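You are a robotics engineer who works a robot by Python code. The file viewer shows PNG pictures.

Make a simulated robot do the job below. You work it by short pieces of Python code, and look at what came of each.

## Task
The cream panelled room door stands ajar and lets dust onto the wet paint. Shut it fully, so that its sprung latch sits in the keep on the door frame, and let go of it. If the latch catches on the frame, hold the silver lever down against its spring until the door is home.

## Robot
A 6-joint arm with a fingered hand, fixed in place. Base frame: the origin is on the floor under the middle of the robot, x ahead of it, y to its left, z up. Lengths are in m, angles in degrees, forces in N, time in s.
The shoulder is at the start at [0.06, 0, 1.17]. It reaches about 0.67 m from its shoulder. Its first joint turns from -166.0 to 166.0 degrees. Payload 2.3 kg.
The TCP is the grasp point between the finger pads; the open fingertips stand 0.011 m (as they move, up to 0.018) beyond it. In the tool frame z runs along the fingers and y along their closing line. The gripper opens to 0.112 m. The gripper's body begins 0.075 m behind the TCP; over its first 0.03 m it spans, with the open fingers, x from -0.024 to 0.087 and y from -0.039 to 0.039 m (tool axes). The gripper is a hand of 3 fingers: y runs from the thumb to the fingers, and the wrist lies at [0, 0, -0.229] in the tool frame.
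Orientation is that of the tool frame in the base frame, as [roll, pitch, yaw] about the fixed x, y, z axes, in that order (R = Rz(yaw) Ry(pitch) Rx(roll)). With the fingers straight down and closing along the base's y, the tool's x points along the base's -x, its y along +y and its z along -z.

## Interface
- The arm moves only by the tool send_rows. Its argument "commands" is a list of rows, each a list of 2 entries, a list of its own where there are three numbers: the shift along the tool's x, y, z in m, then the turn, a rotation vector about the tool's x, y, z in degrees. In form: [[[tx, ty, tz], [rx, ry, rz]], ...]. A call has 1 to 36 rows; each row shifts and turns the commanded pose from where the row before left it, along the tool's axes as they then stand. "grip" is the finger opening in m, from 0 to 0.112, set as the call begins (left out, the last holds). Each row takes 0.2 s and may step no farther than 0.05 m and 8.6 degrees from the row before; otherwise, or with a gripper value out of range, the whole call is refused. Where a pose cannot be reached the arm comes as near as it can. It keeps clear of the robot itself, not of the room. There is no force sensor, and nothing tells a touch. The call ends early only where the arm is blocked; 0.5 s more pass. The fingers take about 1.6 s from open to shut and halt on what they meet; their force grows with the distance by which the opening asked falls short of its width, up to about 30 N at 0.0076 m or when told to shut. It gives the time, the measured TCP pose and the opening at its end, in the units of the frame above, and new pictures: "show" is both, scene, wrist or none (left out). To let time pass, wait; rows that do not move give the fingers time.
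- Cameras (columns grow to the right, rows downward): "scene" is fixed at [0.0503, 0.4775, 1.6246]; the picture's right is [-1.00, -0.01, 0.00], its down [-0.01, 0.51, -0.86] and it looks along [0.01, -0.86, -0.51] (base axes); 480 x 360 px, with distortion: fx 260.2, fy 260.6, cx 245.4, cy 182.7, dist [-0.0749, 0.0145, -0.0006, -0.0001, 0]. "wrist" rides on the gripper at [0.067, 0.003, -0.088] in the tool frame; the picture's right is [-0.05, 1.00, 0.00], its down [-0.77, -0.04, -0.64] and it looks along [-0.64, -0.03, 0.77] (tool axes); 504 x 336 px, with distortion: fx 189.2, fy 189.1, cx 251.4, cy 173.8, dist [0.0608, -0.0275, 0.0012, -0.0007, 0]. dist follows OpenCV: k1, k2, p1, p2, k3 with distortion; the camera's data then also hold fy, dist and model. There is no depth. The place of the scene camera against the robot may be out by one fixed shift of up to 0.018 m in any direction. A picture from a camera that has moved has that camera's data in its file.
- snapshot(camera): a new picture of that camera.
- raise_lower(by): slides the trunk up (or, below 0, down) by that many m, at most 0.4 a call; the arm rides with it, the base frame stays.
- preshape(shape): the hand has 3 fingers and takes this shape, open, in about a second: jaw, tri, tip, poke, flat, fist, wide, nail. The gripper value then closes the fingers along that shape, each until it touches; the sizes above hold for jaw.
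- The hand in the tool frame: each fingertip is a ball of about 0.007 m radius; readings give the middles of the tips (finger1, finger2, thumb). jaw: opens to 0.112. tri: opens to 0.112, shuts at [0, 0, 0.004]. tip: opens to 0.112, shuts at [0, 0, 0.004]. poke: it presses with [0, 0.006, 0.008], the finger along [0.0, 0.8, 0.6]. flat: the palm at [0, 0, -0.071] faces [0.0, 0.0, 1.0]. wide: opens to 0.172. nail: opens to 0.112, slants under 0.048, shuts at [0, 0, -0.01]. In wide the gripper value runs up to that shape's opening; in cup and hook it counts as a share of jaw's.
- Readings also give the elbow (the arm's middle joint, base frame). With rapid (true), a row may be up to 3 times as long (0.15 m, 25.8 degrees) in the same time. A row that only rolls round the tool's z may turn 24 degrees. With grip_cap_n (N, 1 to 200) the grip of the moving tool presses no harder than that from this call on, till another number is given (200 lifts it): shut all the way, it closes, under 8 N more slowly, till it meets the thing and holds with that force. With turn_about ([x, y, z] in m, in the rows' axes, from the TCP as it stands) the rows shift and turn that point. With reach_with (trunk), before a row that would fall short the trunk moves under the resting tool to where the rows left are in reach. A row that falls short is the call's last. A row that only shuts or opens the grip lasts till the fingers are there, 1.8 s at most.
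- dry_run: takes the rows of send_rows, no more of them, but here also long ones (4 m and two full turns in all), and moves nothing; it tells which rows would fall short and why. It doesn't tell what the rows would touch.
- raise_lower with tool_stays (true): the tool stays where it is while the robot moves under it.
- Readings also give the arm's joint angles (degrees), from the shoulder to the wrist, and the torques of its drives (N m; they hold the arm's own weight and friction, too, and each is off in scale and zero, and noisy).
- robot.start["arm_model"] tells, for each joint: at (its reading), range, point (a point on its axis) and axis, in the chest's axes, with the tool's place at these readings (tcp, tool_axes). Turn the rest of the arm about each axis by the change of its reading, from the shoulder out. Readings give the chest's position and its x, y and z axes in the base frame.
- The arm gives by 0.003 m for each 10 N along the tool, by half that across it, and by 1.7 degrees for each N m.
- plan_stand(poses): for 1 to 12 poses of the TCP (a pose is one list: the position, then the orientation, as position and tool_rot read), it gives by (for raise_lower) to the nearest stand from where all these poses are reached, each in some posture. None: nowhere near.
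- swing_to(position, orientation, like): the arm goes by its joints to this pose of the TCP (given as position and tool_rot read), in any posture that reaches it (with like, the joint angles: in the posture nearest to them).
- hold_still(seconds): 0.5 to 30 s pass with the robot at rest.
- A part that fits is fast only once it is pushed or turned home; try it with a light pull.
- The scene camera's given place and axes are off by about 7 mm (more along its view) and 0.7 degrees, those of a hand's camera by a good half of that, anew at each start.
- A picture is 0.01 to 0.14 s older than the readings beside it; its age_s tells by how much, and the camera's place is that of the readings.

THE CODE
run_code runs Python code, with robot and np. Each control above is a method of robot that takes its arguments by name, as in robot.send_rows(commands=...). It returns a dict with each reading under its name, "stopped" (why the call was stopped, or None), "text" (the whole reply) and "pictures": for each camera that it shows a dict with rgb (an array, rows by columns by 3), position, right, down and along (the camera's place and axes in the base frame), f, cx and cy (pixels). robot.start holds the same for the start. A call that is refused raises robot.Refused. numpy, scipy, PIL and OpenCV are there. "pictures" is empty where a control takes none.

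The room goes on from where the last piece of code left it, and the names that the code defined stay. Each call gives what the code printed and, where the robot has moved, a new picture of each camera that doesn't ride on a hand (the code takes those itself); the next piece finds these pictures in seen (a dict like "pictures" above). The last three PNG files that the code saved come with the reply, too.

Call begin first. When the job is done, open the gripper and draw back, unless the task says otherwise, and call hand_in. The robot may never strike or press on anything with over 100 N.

Request:
begin()

```text
The code runs in /workdir/runs/start0.
clock: 0.0
position: [0.3312, -0.0485, 1.1299]
tool_rot: [179.9, 0.1, -179.9]
opening: 0.112
shape: jaw
fingertips: [[0.0102, 0.0625, 0.0052], [-0.0098, 0.0616, 0.0048], [0.0, -0.0626, 0.0036]]
joint angles: [10.4, 9.1, 0.0, 97.7, -25.4, 87.0, -125.8]
joint torques: [0.33, -4.45, -0.16, -2.98, 0.0, 0.01, -0.01]
elbow: [0.1248, -0.0113, 1.3918]
trunk travel left (down, up): [-0.525, 0.065]
chest position: [-0.0016, 0.001, 1.1693]
chest axes: [[1.0, 0.0, 0.0006], [0.0, 1.0, -0.001], [-0.0006, 0.001, 1.0]]
at 0 s; pictures: scene
```

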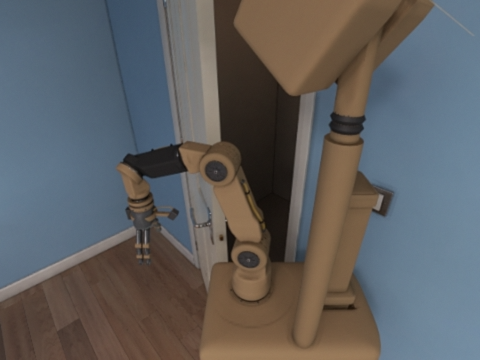

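```python
import json
from PIL import Image
s=robot.start
for k,v in s.items():
    if k not in('pictures','text'): print(k,v)
for c,p in s['pictures'].items():
    print(c,{k:v for k,v in p.items() if k!='rgb'})
def save(p,name,sc=2,crop=None):
    im=Image.fromarray(np.asarray(p['rgb']).astype(np.uint8))
    if crop: im=im.crop(crop)
    im=im.resize((int(im.width*sc),int(im.height*sc)),Image.LANCZOS); im.save(name)
save(s['pictures']['scene'],'scene.png',3)
w=robot.snapshot(camera='wrist')
print(w.keys())
p=w['pictures']['wrist']; print({k:v for k,v in p.items() if k!='rgb'})
save(p,'wrist.png',2)
```

```text
stopped None
clock 0.0
position [0.3312, -0.0485, 1.1299]
tool_rot [179.9, 0.1, -179.9]
opening 0.112
shape jaw
fingertips [[0.0102, 0.0625, 0.0052], [-0.0098, 0.0616, 0.0048], [0.0, -0.0626, 0.0036]]
joint angles [10.4, 9.1, 0.0, 97.7, -25.4, 87.0, -125.8]
joint torques [0.33, -4.45, -0.16, -2.98, 0.0, 0.01, -0.01]
elbow [0.1248, -0.0113, 1.3918]
trunk travel left (down, up) [-0.525, 0.065]
chest position [-0.0016, 0.001, 1.1693]
chest axes [[1.0, 0.0, 0.0006], [0.0, 1.0, -0.001], [-0.0006, 0.001, 1.0]]
arm_model {'at': [10.36, 9.1, 0.0, 97.68, -25.4, 87.05, -125.76], 'range': [[-164.0, 164.0], [-84.0, 118.0], [0.0, 0.0], [2.0, 147.0], [-164.0, 164.0], [-164.0, 164.0], [-172.0, 172.0]], 'point': [[0.0606, -0.001, -0.1412], [0.0607, -0.0012, 0.0001], [0.0714, -0.0032, 0.0678], [0.1256, -0.0132, 0.2212], [0.1978, -0.0264, 0.2303], [0.333, -0.0511, 0.1888], [0.333, -0.051, 0.1188]], 'axis': [[-0.0006, 0.001, -1.0], [0.1799, 0.9837, 0.0009], [0.0, 0.0, 0.0], [0.1799, 0.9837, 0.0009], [0.9416, -0.1719, -0.2894], [0.506, 0.7031, -0.4996], [-0.0005, 0.0012, -1.0]], 'slides': [False, False, False, False, False, False, False], 'tcp': [0.3329, -0.0509, -0.04], 'tool_axes':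 [[-1.0, 0.0003, 0.0005], [0.0003, 1.0, 0.0012], [-0.0005, 0.0012, -1.0]]}
scene {'position': array([0.0503, 0.4775, 1.6246]), 'right': array([-0.9999, -0.0115,  0.    ]), 'down': array([-0.0059,  0.5138, -0.8579]), 'along': array([ 0.0098, -0.8579, -0.5138]), 'f': 260.2, 'cx': 245.4, 'cy': 182.7, 'fy': 260.6, 'dist': array([-0.0749,  0.0145, -0.0006, -0.0001,  0.    ]), 'model': 'radial', 'age_s': 0.084}
wrist {'position': array([ 0.263 , -0.0478,  1.2203]), 'right': array([4.590e-02, 9.989e-01, 4.000e-04]), 'down': array([ 0.7703, -0.0357,  0.6367]), 'along': array([ 0.6361, -0.029 , -0.7711]), 'f': 189.2, 'cx': 251.4, 'cy': 173.8, 'fy': 189.1, 'dist': array([ 0.0608, -0.0275,  0.0012, -0.0007,  0.    ]), 'model': 'radial', 'age_s': 0.092}
dict_keys(['stopped', 'text', 'taken', 'pictures'])
{'position': array([ 0.263 , -0.0478,  1.2203]), 'right': array([4.590e-02, 9.989e-01, 4.000e-04]), 'down': array([ 0.7703, -0.0357,  0.6367]), 'along': array([ 0.6361, -0.029 , -0.7711]), 'f': 189.2, 'cx': 251.4, 'cy': 173.8, 'fy': 189.1, 'dist': array([ 0.0608, -0.0275,  0.0012, -0.0007,  0.    ]), 'model': 'radial', 'age_s': 0.092}
at 0 s; pictures: scene.png, wrist.png
```

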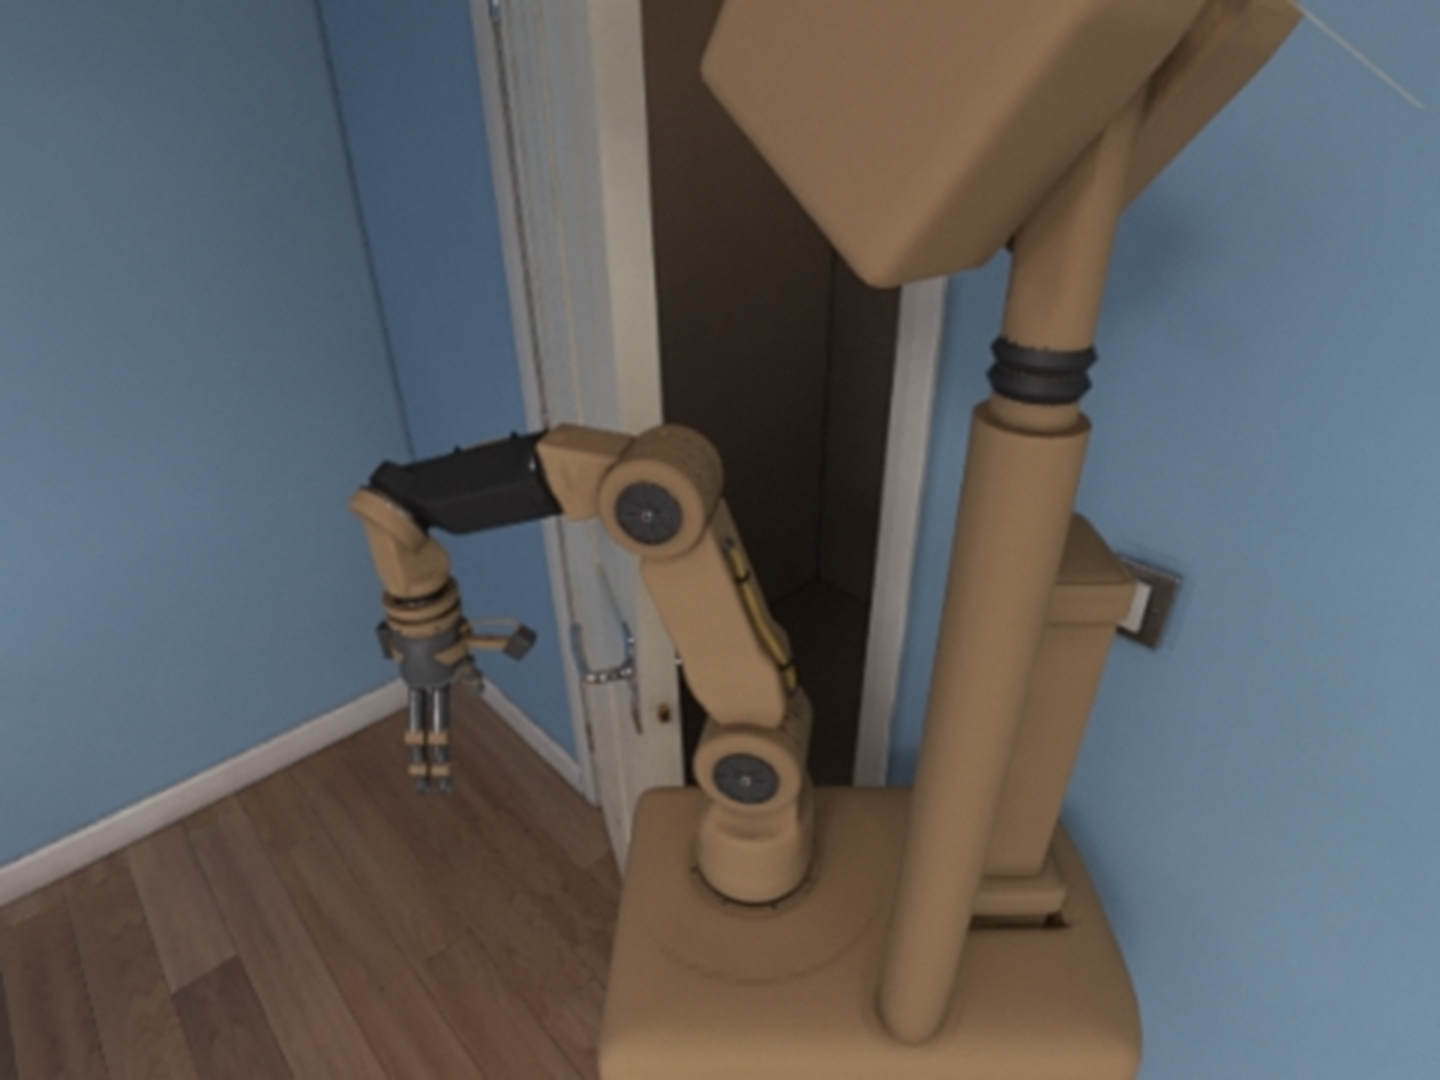

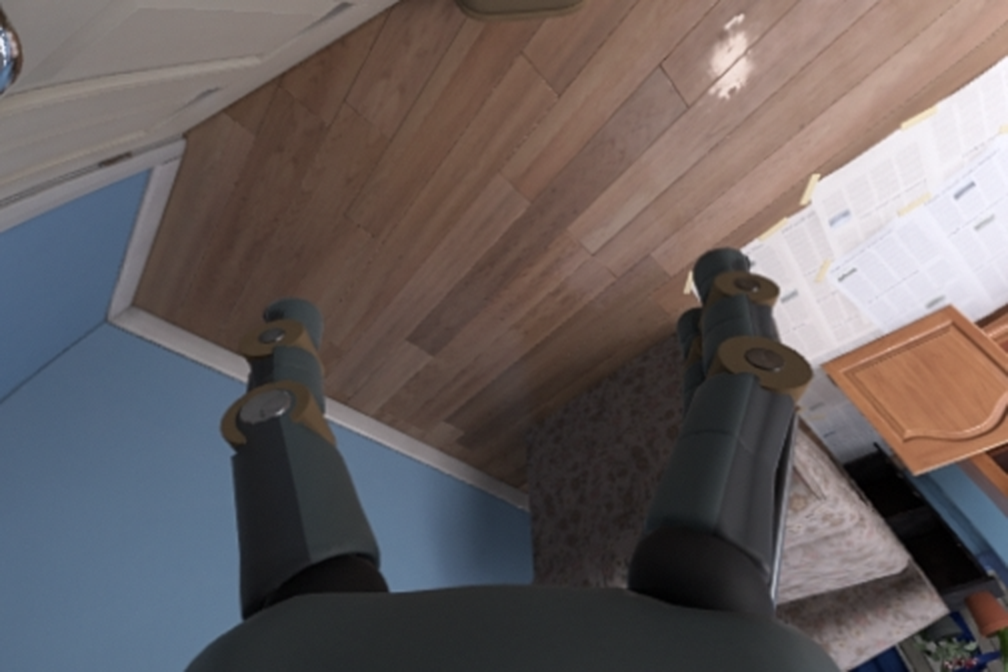

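```python
import cv2
from scipy.spatial.transform import Rotation as Rot
np.set_printoptions(precision=4,suppress=True)
def K(p): return np.array([[p['f'],0,p['cx']],[0,p['fy'],p['cy']],[0,0,1.]])
def ray(p,u,v):
    x,y=cv2.undistortPointsIter(np.array([[[u,v]]],float),K(p),np.array(p['dist'],float),None,None,(3,100,1e-9))[0,0]
    d=x*np.array(p['right'])+y*np.array(p['down'])+np.array(p['along'])
    return np.array(p['position']),d/np.linalg.norm(d)
def hit(p,u,v,z=0):
    o,d=ray(p,u,v); return o+d*(z-o[2])/d[2]
def proj(p,X):
    X=np.atleast_2d(X)-p['position']
    C=np.stack([X@p['right'],X@p['down'],X@p['along']],1)
    return cv2.projectPoints(C,np.zeros(3),np.zeros(3),K(p),np.array(p['dist'],float))[0][:,0]
def tri(obs):
    A=np.zeros((3,3));b=np.zeros(3)
    for p,u,v in obs:
        o,d=ray(p,u,v);M=np.eye(3)-np.outer(d,d);A+=M;b+=M@o
    X=np.linalg.solve(A,b)
    return X,[ (proj(p,X)[0]-[u,v]).round(1) for p,u,v in obs]
S0=s['pictures']['scene'];W0=p
for n,(u,v) in dict(hingefloor=(597,805),corner=(468,690),skirt=(0,905),skirt2=(400,712),doorbot=(622,880)).items():
    print(n,hit(S0,u/3,v/3))
for n,(u,v) in dict(hingefloor=(186,133),corner=(132,305),doorbot=(400,0),doorbot2=(280,72),sk=(180,160),sk2=(528,495)).items():
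    print(n,hit(W0,u/2,v/2))
save(S0,'scene.png',8,(170,180,260,280))
print(ray(S0,610/3,675/3),ray(S0,663/3,712/3))
print(tri([(S0,580/3,625/3),(W0,5/2,50/2)]))
```

```text
hingefloor [ 0.4328 -0.9158  0.    ]
corner [ 0.9122 -1.3604  0.    ]
skirt [ 1.8252 -0.5509  0.    ]
skirt2 [ 1.0916 -1.255   0.    ]
doorbot [ 0.3367 -0.6889  0.    ]
hingefloor [ 0.4532 -0.938   0.    ]
corner [ 0.9994 -1.4565  0.    ]
doorbot [ 0.2048 -0.2845  0.    ]
doorbot2 [ 0.3274 -0.6208  0.    ]
sk [ 0.5204 -0.9947  0.    ]
sk2 [2.4379 0.0061 0.    ]
(array([0.0503, 0.4775, 1.6246]), array([ 0.1668, -0.7526, -0.637 ])) (array([0.0503, 0.4775, 1.6246]), array([ 0.1001, -0.7295, -0.6767]))
(array([ 0.2472, -0.222 ,  1.08  ]), [array([-3.4,  5.7]), array([-22.5,   2. ])])
at 0 s; pictures: scene.png
```

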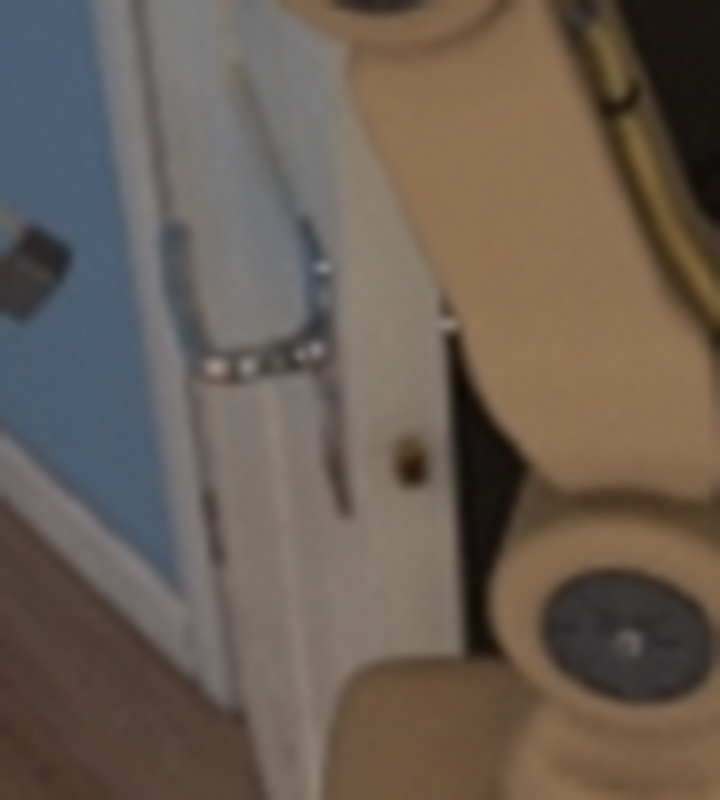

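```python
AM=s['arm_model']
state={'r':s}
def RR(rpy): return Rot.from_euler('xyz',rpy,degrees=True)
def cur():
    r=state['r']; return np.array(r['position'],float),RR(r['tool_rot'])
def fk(q,chest=None):
    if chest is None: chest=np.array(state['r']['chest position'])
    R=np.eye(3);t=np.zeros(3);pts=[]
    for i in range(7):
        a=np.array(AM['axis'][i]);pt=np.array(AM['point'][i])
        pts.append(R@pt+t+chest)
        if np.linalg.norm(a)<.5: continue
        Ri=Rot.from_rotvec(a/np.linalg.norm(a)*np.radians(q[i]-AM['at'][i])).as_matrix()
        t=R@(pt-Ri@pt)+t;R=R@Ri
    return R@np.array(AM['tcp'])+t+chest,R@np.array(AM['tool_axes']).T,np.array(pts)
def rows_for(poses,p0=None,R0=None,step=0.03,ang=6):
    if p0 is None: p0,R0=state.get('cmd') or cur()
    rows=[]
    for p1,R1 in poses:
        p1=np.array(p1,float)
        rv=(R0.inv()*R1).as_rotvec()
        n=max(1,int(np.ceil(max(np.linalg.norm(p1-p0)/step,np.degrees(np.linalg.norm(rv))/ang))))
        Rc=R0
        for i in range(n):
            rows.append([[float(x) for x in Rc.inv().apply((p1-p0)/n)],[float(x) for x in np.degrees(rv/n)]])
            Rc=Rc*Rot.from_rotvec(rv/n)
        p0,R0=p1,R1
    return rows
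def rep(r):
    state['r']=r
    print('t',r.get('clock'),'stop',r['stopped'],'pos',r['position'],'rot',r['tool_rot'],'open',r['opening'],'\n  q',r['joint angles'],'tau',r['joint torques'],'chest',r['chest position'])
def go(poses,step=0.03,ang=6,**kw):
    rows=rows_for(poses,step=step,ang=ang)
    for i in range(0,len(rows),36):
        r=robot.send_rows(commands=rows[i:i+36],**kw); rep(r)
        if r['stopped']: print(r['text']); state['cmd']=None; return r
    state['cmd']=(np.array(poses[-1][0],float),poses[-1][1])
    return r
def dry(poses):
    r=robot.dry_run(commands=rows_for(poses,step=0.05,ang=8.5)); print(r['text']); return r
def frame(z,x):
    z=np.array(z,float);z/=np.linalg.norm(z);x=np.array(x,float);x-=z*(x@z);x/=np.linalg.norm(x)
    return Rot.from_matrix(np.stack([x,np.cross(z,x),z],1))
W={}
def snap(name,sc=2.5):
    p=robot.snapshot(camera='wrist')['pictures']['wrist'];W[name]=p;save(p,name+'.png',sc);return p
P1=([0.38,-0.10,1.15],frame([-0.15,-0.15,-1],[0.6,0.8,0]))
dry([P1])
```

```text
every row is in reach
fingertips at the last pose, as now bent (base frame): [[0.435, -0.132, 1.141], [0.424, -0.147, 1.145], [0.33, -0.064, 1.148]]
at 0 s; pictures: scene
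```

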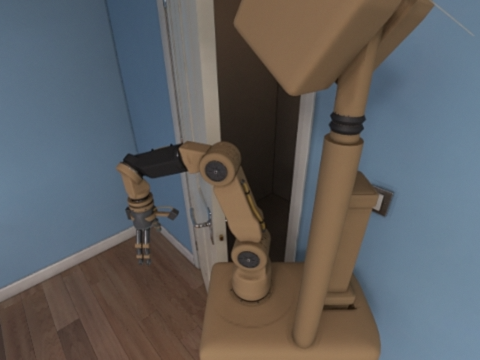

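```python
r=go([P1]);snap('w1')
print(fk(r['joint angles']))
```

```text
t 5.5 stop None pos [0.3817, -0.1024, 1.1504] rot [-178.2, 12.2, 53.3] open 0.112 
  q [10.8, 33.4, 0.0, 56.8, -50.6, 119.2, -14.9] tau [0.6, -6.21, -0.04, -3.0, -0.1, -0.04, -0.03] chest [-0.0012, 0.0008, 1.1693]
(array([ 0.3811, -0.1024,  1.1492]), array([[ 0.5848,  0.7971, -0.1503],
       [ 0.7838, -0.603 , -0.1486],
       [-0.2091, -0.0309, -0.9774]]), array([[ 0.0594, -0.0002,  1.0281],
       [ 0.0595, -0.0004,  1.1694],
       [ 0.0966, -0.0075,  1.2266],
       [ 0.2079, -0.0288,  1.3438],
       [ 0.2745, -0.0415,  1.3734],
       [ 0.4155, -0.0684,  1.3729],
       [ 0.405 , -0.0788,  1.3044]]))
at 6 s; pictures: scene, w1.png
```

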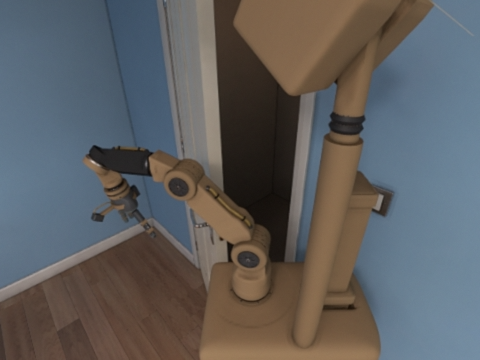

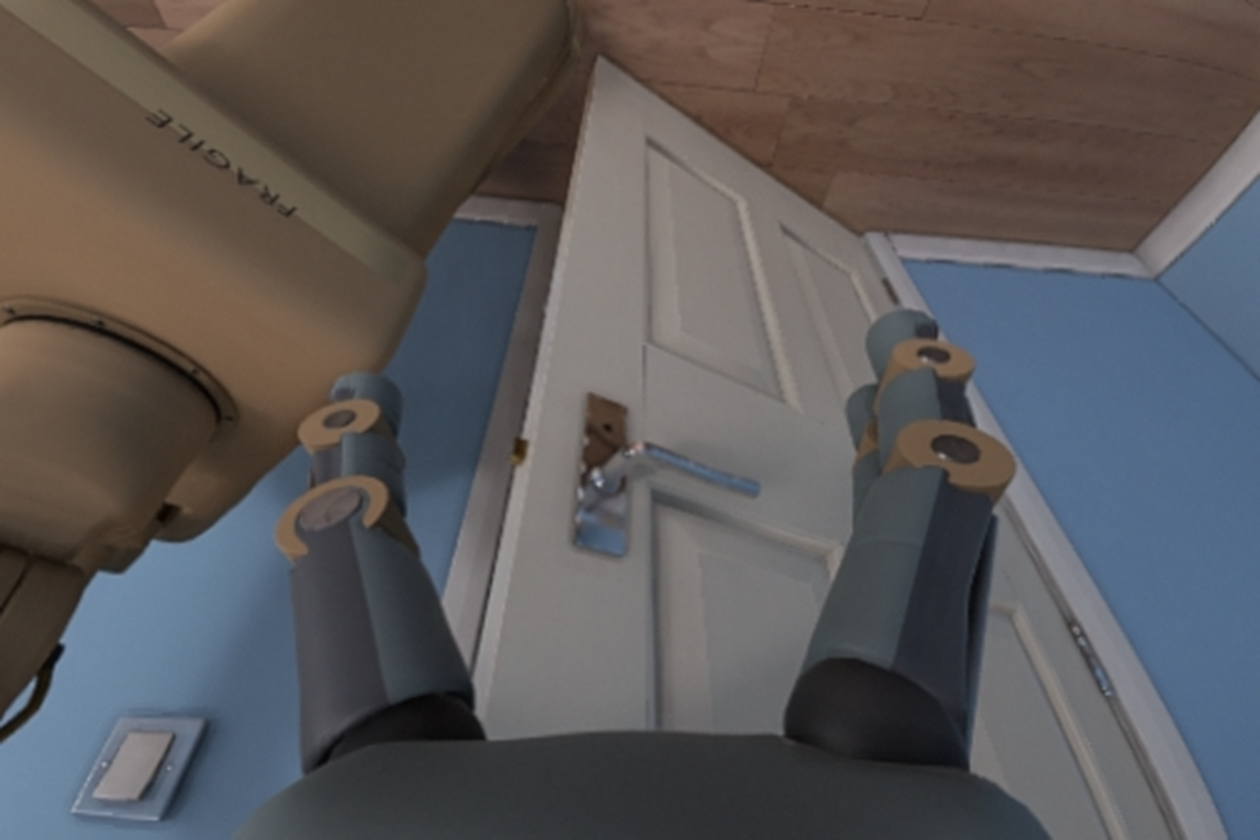

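```python
P2=([0.40,-0.28,1.10],frame([-0.3,-0.05,-1],[0.95,0.3,0]))
dry([P2])
r=go([P2]);snap('w2')
P3=([0.31,-0.17,1.08],frame([-0.2,-0.2,-1],[0.7,0.7,0]))
dry([P3])
```

```text
would fall short: row 3, 4, 5 (row 3: the arm is stretched; short by 0.036 m and 7.0 degrees; no clear posture reaches the last pose from here; it does with the tool turned by [-13.0, -27.0, 5.0] degrees about the base axes; with reach_with the robot looks for a place from which the rows are in reach)
fingertips at the last pose, as now bent (base frame): [[0.426, -0.338, 1.09], [0.408, -0.344, 1.096], [0.38, -0.221, 1.099]]
t 6.7 stop None pos [0.3861, -0.179, 1.1272] rot [-177.8, 13.9, 37.8] open 0.112 
  q [22.0, 59.6, 0.0, 14.0, -77.0, 153.8, -39.0] tau [0.0, -8.2, -0.16, -2.41, -0.04, -0.15, 0.03] chest [-0.0012, 0.0006, 1.1697]
every row is in reach
fingertips at the last pose, as now bent (base frame): [[0.327, -0.123, 1.099], [0.318, -0.141, 1.103], [0.21, -0.079, 1.098]]
at 7 s; pictures: scene, w2.png
```

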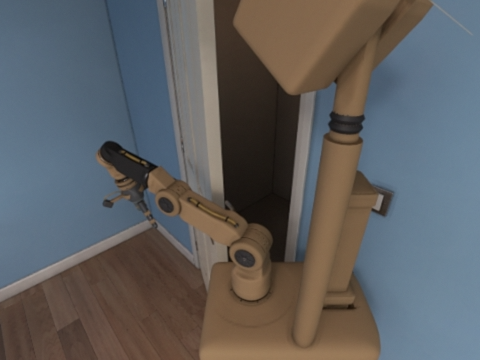

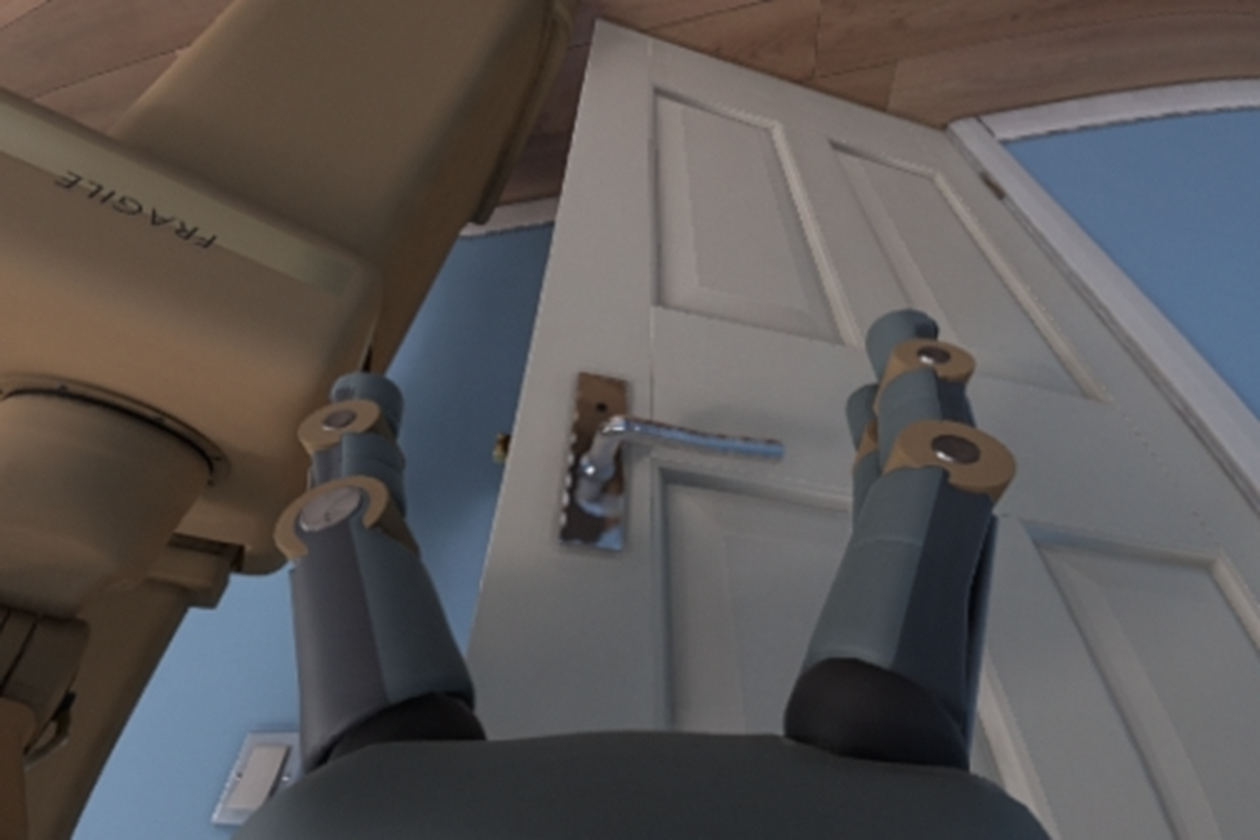

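```python
print(r['text'])
state['cmd']=None
save(W['w1'],'a.png',8,(190,140,320,240))
save(W['w2'],'b.png',8,(190,140,320,240))
```

```text
clock: 6.7
position: [0.3861, -0.179, 1.1272]
tool_rot: [-177.8, 13.9, 37.8]
opening: 0.112
shape: jaw
fingertips: [[0.0102, 0.0625, 0.0052], [-0.0098, 0.0616, 0.0048], [0.0, -0.0626, 0.0036]]
joint angles: [22.0, 59.6, 0.0, 14.0, -77.0, 153.8, -39.0]
joint torques: [0.0, -8.2, -0.16, -2.41, -0.04, -0.15, 0.03]
elbow: [0.2531, -0.0814, 1.2609]
out of reach, approached as far as the arm can: row 4 (row 4: the arm is stretched; short by 0.024 m and 4.0 degrees)
joints allow a turn about the tool's z of: [220.0, -140.0]
trunk travel left (down, up): [-0.525, 0.065]
chest position: [-0.0012, 0.0006, 1.1697]
chest axes: [[1.0, 0.0, 0.0003], [0.0, 1.0, -0.0007], [-0.0003, 0.0007, 1.0]]
at 7 s; pictures: a.png, b.png
```

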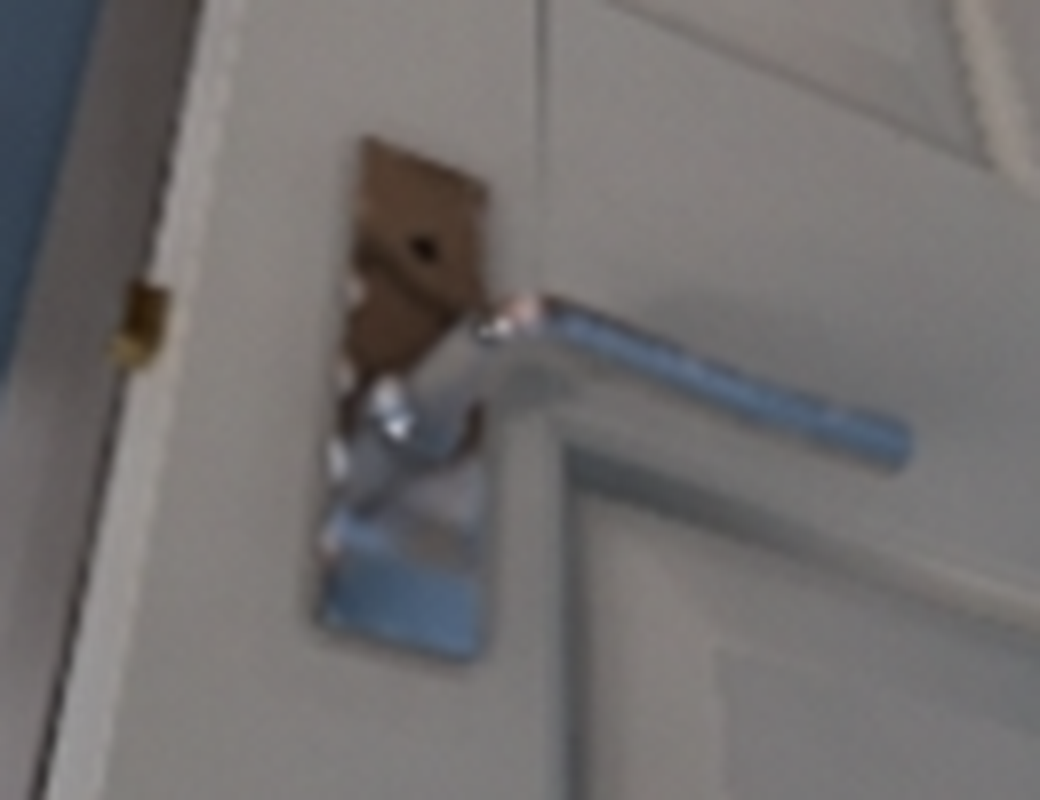

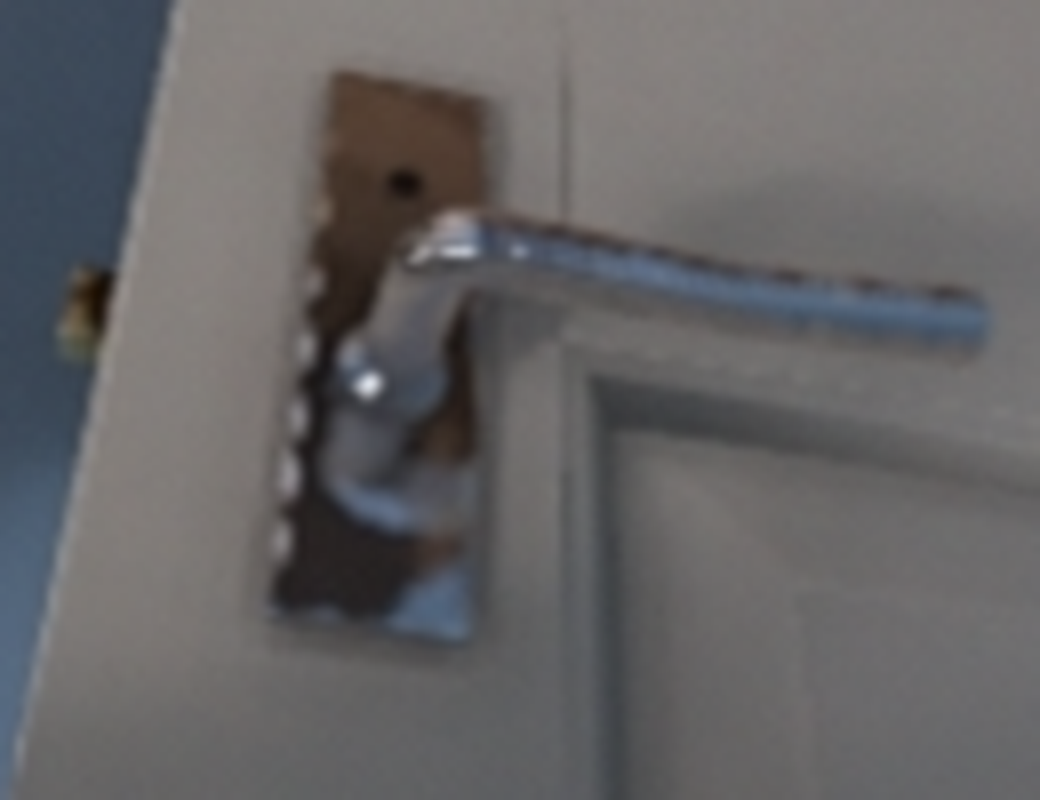

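```python
def c8(x,y,o=(190,140),sc=8): return (o[0]+x/sc-.5,o[1]+y/sc-.5)
feat={'keyhole':((424,246),(404,183)),'pl_bl':((366,135),(333,72)),'pl_br':((489,185),(490,97)),'pl_tl':((318,622),(272,618)),'pl_tr':((478,660),(468,641)),'tip':((910,447),(986,320)),'bend':((510,320),(445,245)),'latch':((140,325),(85,310)),'panel':((566,452),(590,376))}
F={}
for n,(a,b) in feat.items():
    X,e=tri([(W['w1'],*c8(*a)),(W['w2'],*c8(*b))]);F[n]=X;print(n,X,e)
f2={'botfree':((600,56),(597,19)),'bothinge':((862,234),(946,127)),'hinge1':((888,289),(992,185)),'panelc':((646,137),(654,88)),'panel2':((780,220),(831,141))}
for n,(a,b) in f2.items():
    X,e=tri([(W['w1'],*c8(*a,(0,0),2.5)),(W['w2'],*c8(*b,(0,0),2.5))]);F[n]=X;print(n,X,e,hit(W['w1'],*c8(*a,(0,0),2.5),0.008),hit(W['w2'],*c8(*b,(0,0),2.5),0.008))
for n,a in dict(sk1=(470,196),sk2=(562,205),sk3=(888,234),sk4=(1135,252)).items(): print(n,hit(W['w1'],*c8(*a,(0,0),2.5),0.0))
for n in('tip','bend','latch','pl_bl','pl_tl'): print(n,(proj(S0,F[n])[0]+.5-[170,180])*8)
```

```text
keyhole [ 0.2073 -0.2728  0.9554] [array([-0.1,  0.4]), array([ 0. , -0.4])]
pl_bl [ 0.2003 -0.2532  0.9232] [array([-0.1,  0.3]), array([ 0. , -0.4])]
pl_br [ 0.2123 -0.294   0.9193] [array([ 0., -0.]), array([-0.,  0.])]
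pl_tl [ 0.1987 -0.2556  1.0721] [array([-0. ,  0.4]), array([-0. , -0.4])]
pl_tr [ 0.216  -0.2913  1.0733] [array([-0. ,  0.5]), array([-0.1, -0.5])]
tip [ 0.2979 -0.3672  1.0083] [array([-0. ,  0.2]), array([-0. , -0.2])]
bend [ 0.25   -0.2598  1.0078] [array([-0. ,  0.2]), array([-0. , -0.3])]
latch [ 0.1675 -0.2139  0.9976] [array([ 0., -0.]), array([-0. ,  0.1])]
panel [ 0.2207 -0.32    1.0027] [array([ 0. , -0.3]), array([-0. ,  0.4])]
botfree [ 0.1785 -0.2117 -0.0159] [array([ 0.1, -0.2]), array([-0.1,  0.3])] [ 0.1825 -0.2087  0.008 ] [ 0.185  -0.2099  0.008 ]
bothinge [ 0.4658 -1.0196 -0.1264] [array([ 0.1, -0.1]), array([-0.1,  0.2])] [ 0.4618 -0.9222  0.008 ] [ 0.4662 -0.9292  0.008 ]
hinge1 [ 0.463  -1.1789 -0.0375] [array([ 0., -0.]), array([-0.,  0.])] [ 0.4618 -1.1378  0.008 ] [ 0.4632 -1.1402  0.008 ]
panelc [ 0.208  -0.3277  0.1978] [array([ 0.1, -0.1]), array([-0. ,  0.1])] [ 0.1653 -0.3816  0.008 ] [ 0.1605 -0.3646  0.008 ]
panel2 [ 0.3184 -0.7176  0.0675] [array([-0.3,  0.4]), array([ 0.2, -0.6])] [ 0.3149 -0.7512  0.008 ] [ 0.3084 -0.7499  0.008 ]
sk1 [-0.2641 -0.208   0.    ]
sk2 [-0.0984 -0.3688  0.    ]
sk3 [ 0.5135 -0.9711  0.    ]
sk4 [ 0.9974 -1.4348  0.    ]
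tip [134.8826 210.9767]
bend [190.9189 350.7027]
latch [360.1331 437.7475]
pl_bl [310.7629 498.1926]
pl_tl [289.4833 244.8458]
at 7 s; pictures: none, as the robot has not moved
```

```python
from scipy.optimize import least_squares
lo=np.array([r_[0] for r_ in AM['range']]);hi=np.array([r_[1] for r_ in AM['range']]);idx=[0,1,3,4,5,6]
def ik(p,R,q0,chest=None):
    def f(x):
        q=np.zeros(7);q[idx]=x;pp,RR_,_=fk(q,chest)
        return np.r_[(pp-p)*1000,np.degrees(Rot.from_matrix(R.as_matrix().T@RR_).as_rotvec())*3]
    o=least_squares(f,np.clip(np.array(q0,float)[idx],lo[idx]+.1,hi[idx]-.1),bounds=(lo[idx],hi[idx]))
    q=np.zeros(7);q[idx]=o.x;return q,np.linalg.norm(o.fun)
D=dict(H=np.array([0.463,-0.926,0]),rs=0.700,zs=1.003,off=0.05,th0=111.3,thc=135.8)
def axes(th):
    e=np.array([np.cos(np.radians(th)),np.sin(np.radians(th)),0]);n=np.array([e[1],-e[0],0]);return e,n
def dcoord(X,th):
    e,n=axes(th);d=np.array(X)-D['H'];return np.array([d@e,d@n,d[2]])
for n in F: print(n,dcoord(F[n],D['th0']))
def gpose(th,phi,a,b,rg=0.075,depth=0.008,back=0):
    e,n=axes(th);h=-e;up=np.array([0,0,1.])
    a_,b_=np.radians(a),np.radians(b)
    n2=n*np.cos(b_)+up*np.sin(b_)
    z=-n2*np.cos(a_)+h*np.sin(a_);x=h*np.cos(a_)+n2*np.sin(a_)
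    R=frame(z,x)
    sp=D['H']+e*D['rs']+up*D['zs']
    p=sp+h*rg+n*D['off']+z*(depth-back)
    ax=np.cross(h,-up)
    Q=Rot.from_rotvec(ax*np.radians(phi))
    return sp+Q.apply(p-sp),Q*R
for a,b in((20,0),(25,0),(30,0),(25,15),(35,10)):
    print('a,b',a,b)
    q=np.array([22,60,0,60,-80,130,-39.])
    for th,phi,back in((111.3,0,.07),(111.3,0,0),(120,0,0),(132,0,0),(132,40,0),(136,40,0),(136,0,0),(136,0,.08)):
        p_,R_=gpose(th,phi,a,b,back=back);q,e=ik(p_,R_,q);pts=fk(q)[2]
        print(th,phi,back,p_.round(3),q.round(0),round(e,1),'wrist',pts[5].round(3),'elbow',dcoord(pts[3],th).round(2))
```

```text
keyhole [ 0.7015 -0.0009  0.9554]
pl_bl [ 0.7223 -0.0004  0.9232]
pl_br [ 0.6799 -0.004   0.9193]
pl_tl [ 0.7206 -0.0028  1.0721]
pl_tr [0.6811 0.0004 1.0733]
tip [0.5806 0.0492 1.0083]
bend [0.698  0.0435 1.0078]
latch [ 0.7708 -0.0166  0.9976]
panel [ 0.6526 -0.0056  1.0027]
botfree [ 0.7688 -0.0056 -0.0159]
bothinge [-0.0882 -0.0314 -0.1264]
hinge1 [-0.2356 -0.0918 -0.0375]
panelc [ 0.65   -0.0202  0.1978]
panel2 [ 0.2466 -0.059   0.0675]
a,b 20 0
111.3 0 0.07 [ 0.329 -0.285  1.003] [  15.  102.    0.   16. -133.  146.   63.] 29.8 wrist [ 0.464 -0.109  1.021] elbow [0.88 0.14 1.09]
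111.3 0 0 [ 0.277 -0.331  1.003] [  24.  104.    0.   16. -132.  139.   68.] 9.7 wrist [ 0.437 -0.171  1.009] elbow [0.86 0.11 1.09]
120 0 0 [ 0.189 -0.366  1.003] [  35.   78.    0.   81. -122.  112.  122.] 0.0 wrist [ 0.336 -0.191  1.003] elbow [0.8  0.21 1.19]
132 0 0 [ 0.078 -0.435  1.003] [  62.   72.    0.  106. -158.  108.  144.] 0.0 wrist [ 0.186 -0.233  1.003] elbow [0.74 0.27 1.21]
132 40 0 [ 0.066 -0.422  0.953] [  62.   72.    0.  106. -146.   91.  113.] 0.0 wrist [ 0.186 -0.233  1.003] elbow [0.74 0.27 1.21]
136 40 0 [ 0.032 -0.451  0.953] [  73.   72.    0.  106. -161.   90.  113.] 0.0 wrist [ 0.138 -0.254  1.003] elbow [0.73 0.28 1.21]
136 0 0 [ 0.045 -0.463  1.003] [  70.   71.    0.  103. -164.  102.  144.] 12.0 wrist [ 0.154 -0.261  1.009] elbow [0.73 0.29 1.22]
136 0 0.08 [ 0.077 -0.39   1.003] [  58.   71.    0.  121. -164.  119.  149.] 0.4 wrist [ 0.171 -0.181  1.003] elbow [0.71 0.33 1.22]
a,b 25 0
111.3 0 0.07 [ 0.325 -0.281  1.003] [  14.  103.    0.   16. -133.  145.   64.] 16.4 wrist [ 0.462 -0.103  1.013] elbow [0.88 0.14 1.09]
111.3 0 0 [ 0.277 -0.331  1.003] [  24.  101.    0.   24. -129.  135.   76.] 0.0 wrist [ 0.435 -0.166  1.003] elbow [0.85 0.12 1.1 ]
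120 0 0 [ 0.189 -0.366  1.003] [  34.   75.    0.   88. -125.  110.  129.] 0.0 wrist [ 0.32  -0.179  1.003] elbow [0.8  0.21 1.2 ]
132 0 0 [ 0.079 -0.435  1.003] [  63.   71.    0.  110. -164.  109.  145.] 4.4 wrist [ 0.174 -0.227  1.005] elbow [0.74 0.26 1.22]
132 40 0 [ 0.067 -0.422  0.953] [  64.   68.    0.  112. -151.   88.  117.] 0.0 wrist [ 0.171 -0.228  1.015] elbow [0.74 0.26 1.23]
136 40 0 [ 0.032 -0.451  0.953] [  75.   68.    0.  110. -164.   86.  116.] 3.5 wrist [ 0.128 -0.253  1.016] elbow [0.74 0.27 1.23]
136 0 0 [ 0.046 -0.463  1.003] [  70.   69.    0.  105. -164.  100.  145.] 24.8 wrist [ 0.154 -0.26   1.016] elbow [0.73 0.29 1.22]
136 0 0.08 [ 0.072 -0.388  1.003] [  58.   69.    0.  123. -164.  118.  151.] 15.5 wrist [ 0.169 -0.177  1.009] elbow [0.72 0.33 1.22]
a,b 30 0
111.3 0 0.07 [ 0.321 -0.277  1.003] [  13.  104.    0.   16. -134.  144.   65.] 2.9 wrist [ 0.461 -0.096  1.005] elbow [0.89 0.14 1.08]
111.3 0 0 [ 0.278 -0.332  1.003] [  23.   90.    0.   48. -122.  125.   95.] 0.0 wrist [ 0.421 -0.153  1.003] elbow [0.85 0.12 1.14]
120 0 0 [ 0.19  -0.367  1.003] [  34.   74.    0.   96. -129.  108.  135.] 0.0 wrist [ 0.304 -0.169  1.003] elbow [0.8  0.21 1.21]
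132 0 0 [ 0.079 -0.436  1.003] [  63.   69.    0.  111. -164.  107.  146.] 17.2 wrist [ 0.175 -0.225  1.012] elbow [0.74 0.26 1.22]
132 40 0 [ 0.067 -0.422  0.952] [  67.   65.    0.  116. -158.   86.  120.] 0.0 wrist [ 0.156 -0.224  1.026] elbow [0.75 0.25 1.24]
136 40 0 [ 0.033 -0.451  0.952] [  76.   65.    0.  112. -164.   80.  118.] 11.5 wrist [ 0.123 -0.255  1.031] elbow [0.75 0.27 1.24]
136 0 0 [ 0.046 -0.464  1.003] [  70.   67.    0.  106. -164.   97.  145.] 37.6 wrist [ 0.154 -0.26   1.023] elbow [0.73 0.29 1.23]
136 0 0.08 [ 0.066 -0.386  1.003] [  58.   68.    0.  126. -164.  117.  152.] 30.8 wrist [ 0.167 -0.173  1.015] elbow [0.72 0.33 1.23]
a,b 25 15
111.3 0 0.07 [ 0.324 -0.281  1.018] [  16.   92.    0.   23. -117.  137.   76.] 0.0 wrist [ 0.475 -0.119  1.071] elbow [0.87 0.14 1.13]
111.3 0 0 [ 0.277 -0.331  1.001] [  24.   81.    0.   52. -106.  115.  104.] 0.0 wrist [ 0.429 -0.168  1.055] elbow [0.84 0.12 1.18]
120 0 0 [ 0.189 -0.366  1.001] [  35.   63.    0.   98. -114.   92.  140.] 0.0 wrist [ 0.315 -0.182  1.055] elbow [0.8  0.2  1.25]
132 0 0 [ 0.079 -0.435  1.001] [  66.   58.    0.  119. -159.   89.  158.] 0.0 wrist [ 0.163 -0.229  1.055] elbow [0.76 0.26 1.26]
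132 40 0 [ 0.066 -0.421  0.951] [  63.   61.    0.  107. -129.   69.  115.] 0.0 wrist [ 0.188 -0.257  1.055] elbow [0.75 0.26 1.26]
136 40 0 [ 0.032 -0.45   0.951] [  73.   61.    0.  106. -142.   65.  117.] 0.0 wrist [ 0.142 -0.278  1.055] elbow [0.75 0.28 1.25]
136 0 0 [ 0.046 -0.463  1.001] [  74.   58.    0.  114. -164.   81.  157.] 12.3 wrist [ 0.132 -0.26   1.062] elbow [0.75 0.28 1.27]
136 0 0.08 [ 0.07  -0.389  1.02 ] [  64.   51.    0.  136. -164.   97.  162.] 6.3 wrist [ 0.149 -0.181  1.076] elbow [0.75 0.32 1.29]
a,b 35 10
111.3 0 0.07 [ 0.316 -0.274  1.012] [  13.   79.    0.   61. -110.  120.  107.] 0.0 wrist [ 0.44  -0.085  1.044] elbow [0.88 0.15 1.19]
111.3 0 0 [ 0.278 -0.332  1.002] [  23.   76.    0.   70. -111.  108.  118.] 0.0 wrist [ 0.402 -0.143  1.035] elbow [0.85 0.13 1.19]
120 0 0 [ 0.191 -0.367  1.002] [  35.   65.    0.  108. -129.   97.  149.] 0.0 wrist [ 0.285 -0.161  1.035] elbow [0.8  0.2  1.24]
132 0 0 [ 0.08  -0.436  1.002] [  65.   60.    0.  119. -164.   94.  156.] 23.0 wrist [ 0.163 -0.225  1.046] elbow [0.75 0.26 1.26]
132 40 0 [ 0.067 -0.421  0.951] [  69.   57.    0.  118. -151.   68.  127.] 0.0 wrist [ 0.151 -0.239  1.06 ] elbow [0.76 0.24 1.27]
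136 40 0 [ 0.033 -0.45   0.951] [  80.   58.    0.  115. -164.   64.  127.] 1.2 wrist [ 0.106 -0.263  1.061] elbow [0.76 0.26 1.27]
136 0 0 [ 0.047 -0.464  1.002] [  73.   59.    0.  113. -164.   83.  154.] 42.3 wrist [ 0.14  -0.26   1.059] elbow [0.75 0.28 1.26]
136 0 0.08 [ 0.059 -0.385  1.013] [  62.   55.    0.  135. -164.  102.  159.] 40.5 wrist [ 0.153 -0.174  1.063] elbow [0.74 0.32 1.28]
at 7 s; pictures: none, as the robot has not moved
```

```python
import itertools,time
t0=time.time()
FL=Rot.from_euler('z',180,degrees=True)
path=((111.3,0,.06),(111.3,0,0),(118,0,0),(125,0,0),(132,0,0),(132,45,0),(137,45,0),(137,0,0),(137,0,.06))
def ev(a,b,flip,q0,dz=0,verbose=False):
    q=np.array(q0,float);m=1e9;E=0;ch=np.array([-0.0012,0.0006,1.1695+dz]);out=[]
    for th,phi,back in path:
        p_,R_=gpose(th,phi,a,b,back=back)
        if flip:R_=R_*FL
        q,e=ik(p_,R_,q,ch);E=max(E,e)
        mm=min((q-lo)[idx].min(),(hi-q)[idx].min(),q[3]-16,abs(q[5]));m=min(m,mm)
        if verbose:
            pts=fk(q,ch)[2];print(th,phi,back,p_.round(3),q.round(0),round(e,1),'wrist',pts[5].round(3),'elbow',dcoord(pts[3],th).round(2))
        if E>5 and not verbose: break
    return round(E,1),round(m,1)
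for a,b in itertools.product((15,20,25,30),(10,20,30,40)):
    print(a,b,ev(a,b,0,[22,70,0,60,-100,120,90]),ev(a,b,0,[22,70,0,60,0,-120,-130]),ev(a,b,1,[22,70,0,60,0,-120,30]))
print(time.time()-t0)
```

```text
15 10 (np.float64(28.4), np.float64(-0.4)) (np.float64(31.0), np.float64(0.0)) (np.float64(32.8), np.float64(-5.5))
15 20 (np.float64(16.6), np.float64(-0.4)) (np.float64(24.5), np.float64(0.0)) (np.float64(28.1), np.float64(0.0))
15 30 (np.float64(4.2), np.float64(-0.4)) (np.float64(18.6), np.float64(0.0)) (np.float64(21.4), np.float64(0.0))
15 40 (np.float64(0.0), np.float64(19.2)) (np.float64(13.6), np.float64(0.0)) (np.float64(13.9), np.float64(0.0))
20 10 (np.float64(15.6), np.float64(-0.4)) (np.float64(17.1), np.float64(0.0)) (np.float64(19.5), np.float64(-10.6))
20 20 (np.float64(3.8), np.float64(-0.4)) (np.float64(10.4), np.float64(0.0)) (np.float64(19.0), np.float64(0.0))
20 30 (np.float64(0.0), np.float64(6.3)) (np.float64(4.3), np.float64(0.0)) (np.float64(13.8), np.float64(0.0))
20 40 (np.float64(0.0), np.float64(5.0)) (np.float64(0.0), np.float64(0.5)) (np.float64(0.0), np.float64(13.9))
25 10 (np.float64(20.3), np.float64(-0.4)) (np.float64(3.1), np.float64(0.0)) (np.float64(6.8), np.float64(-14.0))
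25 20 (np.float64(12.9), np.float64(0.0)) (np.float64(16.2), np.float64(-14.0)) (np.float64(16.1), np.float64(-14.0))
25 30 (np.float64(6.9), np.float64(0.0)) (np.float64(33.7), np.float64(-14.0)) (np.float64(33.6), np.float64(-14.0))
25 40 (np.float64(8.2), np.float64(0.0)) (np.float64(88.1), np.float64(0.0)) (np.float64(2.6), np.float64(0.0))
30 10 (np.float64(9.7), np.float64(0.0)) (np.float64(8.2), np.float64(-14.0)) (np.float64(9.0), np.float64(-14.0))
30 20 (np.float64(26.3), np.float64(0.0)) (np.float64(21.2), np.float64(-14.0)) (np.float64(21.3), np.float64(-14.0))
30 30 (np.float64(20.5), np.float64(0.0)) (np.float64(37.8), np.float64(-14.0)) (np.float64(37.7), np.float64(-14.0))
30 40 (np.float64(12.9), np.float64(0.0)) (np.float64(75.8), np.float64(0.0)) (np.float64(16.5), np.float64(0.0))
6.067704439163208
at 7 s; pictures: none, as the robot has not moved
```

```python
t0=time.time()
for dz in(-0.2,-0.12,-0.06,0,0.05):
    res=[]
    for a,b in itertools.product((10,15,20,25),(10,20,30,40)):
        E,m=ev(a,b,0,[22,70,0,60,-100,120,90],dz)
        if E<1: res.append((a,b,float(m)))
    print(dz,res)
print(time.time()-t0)
ev(15,35,0,[22,70,0,60,-100,120,90],0,True)
```

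```text
-0.2 [(25, 10, 9.4), (25, 20, 15.0), (25, 30, 17.8), (25, 40, 21.2)]
-0.12 [(20, 30, 19.4), (20, 40, 21.9), (25, 20, 4.9), (25, 30, 14.8), (25, 40, 15.5)]
-0.06 [(15, 40, 21.8), (20, 20, 2.4), (20, 30, 14.7), (20, 40, 21.0), (25, 30, 2.1), (25, 40, 1.2)]
0 [(15, 40, 19.2), (20, 30, 6.3), (20, 40, 5.0)]
0.05 [(15, 40, 9.5), (20, 30, 1.2)]
11.42046046257019
111.3 0 0.06 [ 0.316 -0.298  1.032] [ 24.  77.   0.  30. -94. 127.  85.] 0.0 wrist [ 0.463 -0.177  1.159] elbow [0.85 0.12 1.19]
111.3 0 0 [ 0.277 -0.33   0.999] [ 30.  71.   0.  51. -85. 105. 105.] 0.0 wrist [ 0.424 -0.209  1.125] elbow [0.83 0.1  1.21]
118 0 0 [ 0.209 -0.355  0.999] [ 38.  55.   0.  88. -86.  79. 127.] 0.0 wrist [ 0.341 -0.218  1.125] elbow [0.82 0.16 1.28]
125 0 0 [ 0.141 -0.391  0.999] [  50.   47.    0.  107. -103.   64.  141.] 0.0 wrist [ 0.256 -0.238  1.125] elbow [0.8  0.22 1.3 ]
132 0 0 [ 0.079 -0.434  0.999] [  67.   45.    0.  112. -125.   53.  151.] 0.0 wrist [ 0.173 -0.269  1.125] elbow [0.78 0.26 1.31]
132 45 0 [ 0.061 -0.415  0.945] [ 63.  67.   0.  78. -88.  73.  74.] 0.0 wrist [ 0.228 -0.329  1.077] elbow [0.74 0.26 1.23]
137 45 0 [ 0.018 -0.452  0.945] [ 72.  67.   0.  77. -95.  64.  73.] 0.0 wrist [ 0.177 -0.352  1.077] elbow [0.73 0.3  1.23]
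137 0 0 [ 0.037 -0.469  0.999] [  79.   46.    0.  109. -140.   45.  156.] 0.0 wrist [ 0.117 -0.296  1.125] elbow [0.78 0.29 1.31]
137 0 0.06 [ 0.058 -0.424  1.032] [  73.   34.    0.  123. -135.   48.  155.] 0.0 wrist [ 0.138 -0.251  1.159] elbow [0.79 0.33 1.34]
at 7 s; pictures: none, as the robot has not moved
```

```python
def hitplane(p,u,v,P,n):
    o,d=ray(p,u,v);return o+d*((np.array(P)-o)@n)/(d@n)
e_c,n_c=axes(135.8)
print('switch',hitplane(S0,383,200,D['H'],n_c),tri([(W['w1'],135/2.5,765/2.5),(W['w2'],258/2.5,778/2.5),(S0,380,201)]))
print('trunk corner',tri([(W['w1'],418/2.5,258/2.5),(W['w2'],375/2.5,268/2.5)]),hit(S0,640/3,790/3,1.0),hit(S0,1040/3,795/3,1.0))
A_,B_=20,30
pg,Rg=gpose(111.3,0,A_,B_,back=0.08)
Pm=([0.32,-0.15,1.10],Rg)
print(pg)
def go(poses,step=0.03,ang=6,check=True,**kw):
    rows=rows_for(poses,step=step,ang=ang)
    if check:
        t=robot.dry_run(commands=rows_for(poses,step=0.05,ang=8.5))['text']
        if 'every row is in reach' not in t: print('NOT MOVED',t);return None
    for i in range(0,len(rows),36):
        r=robot.send_rows(commands=rows[i:i+36],**kw); rep(r)
        if r['stopped'] or 'out of reach' in r['text']: print(r['text']); state['cmd']=None; return r
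    state['cmd']=(np.array(poses[-1][0],float),poses[-1][1])
    return r
Pa=([0.34,-0.13,1.12],cur()[1])
dry([Pa,Pm])
```

```text
switch [-0.3451 -0.1402  1.1984] (array([-0.3533, -0.1742,  1.1843]), [array([-2.2, -1.5]), array([ 0.7, -2.4]), array([-0.5, -3.6])])
trunk corner (array([ 0.1623, -0.0908,  0.8766]), [array([-0.2,  0.8]), array([-0. , -0.8])]) [ 0.156  -0.0787  1.    ] [-0.2571 -0.0735  1.    ]
[ 0.3282 -0.2813  1.0368]
every row is in reach
fingertips at the last pose, as now bent (base frame): [[0.296, -0.171, 1.153], [0.283, -0.156, 1.15], [0.349, -0.14, 1.044]]
at 7 s; pictures: scene
```

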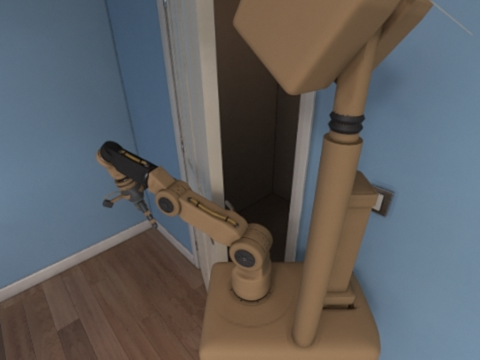

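```python
r=go([Pa,Pm]);snap('w3')
r=robot.raise_lower(by=-0.10,tool_stays=True);rep(r);state['cmd']=None
```

```text
t 11.5 stop None pos [0.322, -0.1484, 1.1012] rot [118.6, -10.1, -51.0] open 0.112 
  q [1.2, 55.0, 0.0, 61.7, -97.3, 141.7, 93.4] tau [0.16, -7.36, 0.0, -2.68, -0.37, -0.11, -0.03] chest [-0.0011, 0.0009, 1.1696]
t 12.8 stop None pos [0.3221, -0.1485, 1.1014] rot [118.8, -9.9, -50.9] open 0.112 
  q [1.3, 50.4, 0.0, 55.7, -116.7, 161.0, 69.1] tau [-0.1, -6.97, 0.02, -2.35, -0.33, -0.39, 0.0] chest [0.0005, 0.0015, 1.1168]
at 13 s; pictures: scene, w3.png
```

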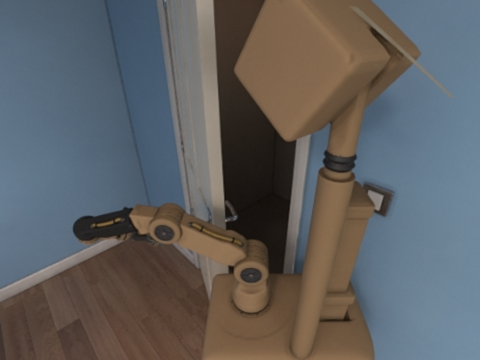

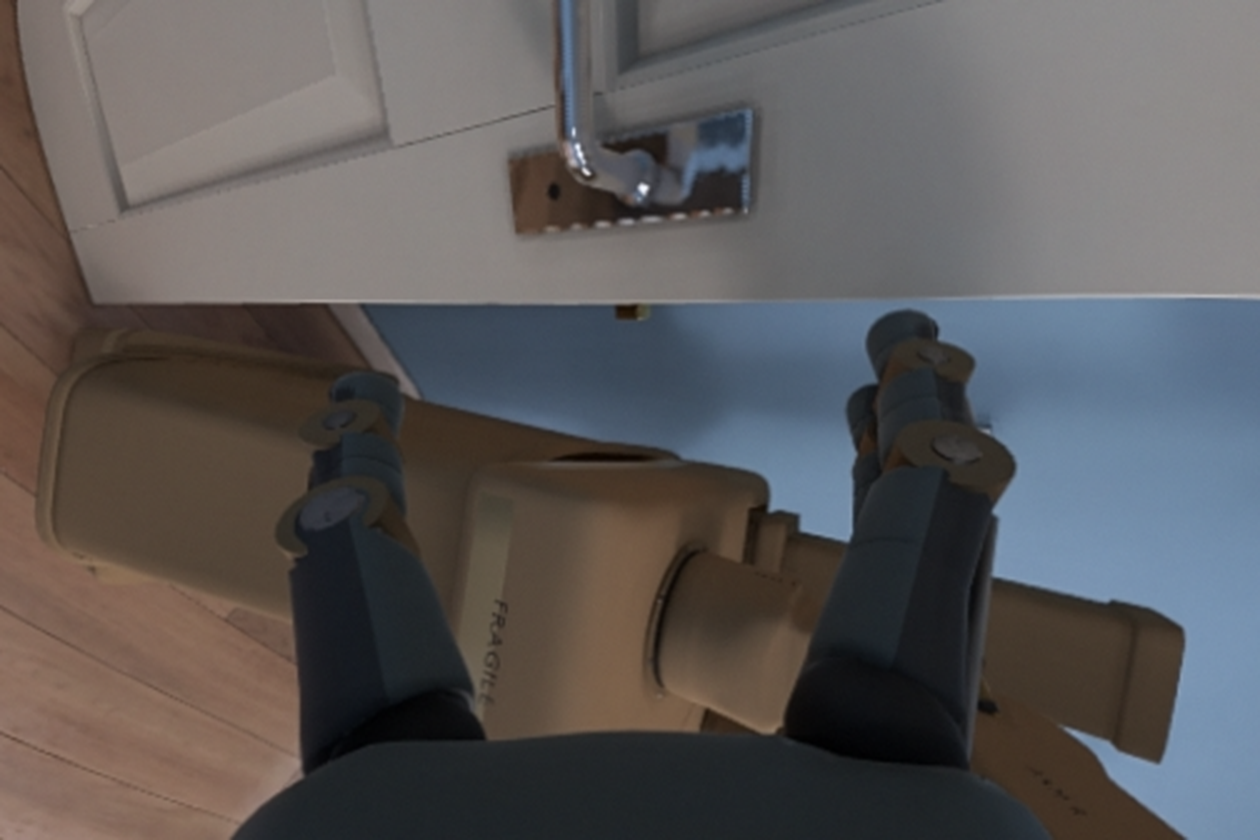

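```python
print(r['text'])
r=go([(pg,Rg)],grip=0.05);
if r: snap('w4')
```

```text
clock: 12.8
position: [0.3221, -0.1485, 1.1014]
tool_rot: [118.8, -9.9, -50.9]
opening: 0.112
shape: jaw
fingertips: [[0.0102, 0.0625, 0.0052], [-0.0098, 0.0616, 0.0048], [0.0, -0.0626, 0.0036]]
joint angles: [1.3, 50.4, 0.0, 55.7, -116.7, 161.0, 69.1]
joint torques: [-0.1, -6.97, 0.02, -2.35, -0.33, -0.39, 0.0]
elbow: [0.2537, -0.002, 1.2381]
out of reach, approached as far as the arm can: row 1
trunk travel left (down, up): [-0.471, 0.119]
chest position: [0.0005, 0.0015, 1.1168]
chest axes: [[1.0, 0.0, 0.0001], [0.0, 1.0, -0.001], [-0.0001, 0.001, 1.0]]
t 14.3 stop None pos [0.3262, -0.2816, 1.0358] rot [118.5, -9.9, -51.3] open 0.0526 
  q [19.0, 69.8, 0.0, 35.1, -104.1, 133.6, 78.4] tau [0.21, -8.55, 0.1, -2.78, -0.48, -0.21, -0.02] chest [-0.0004, 0.0006, 1.1168]
at 14 s; pictures: scene, w4.png
```

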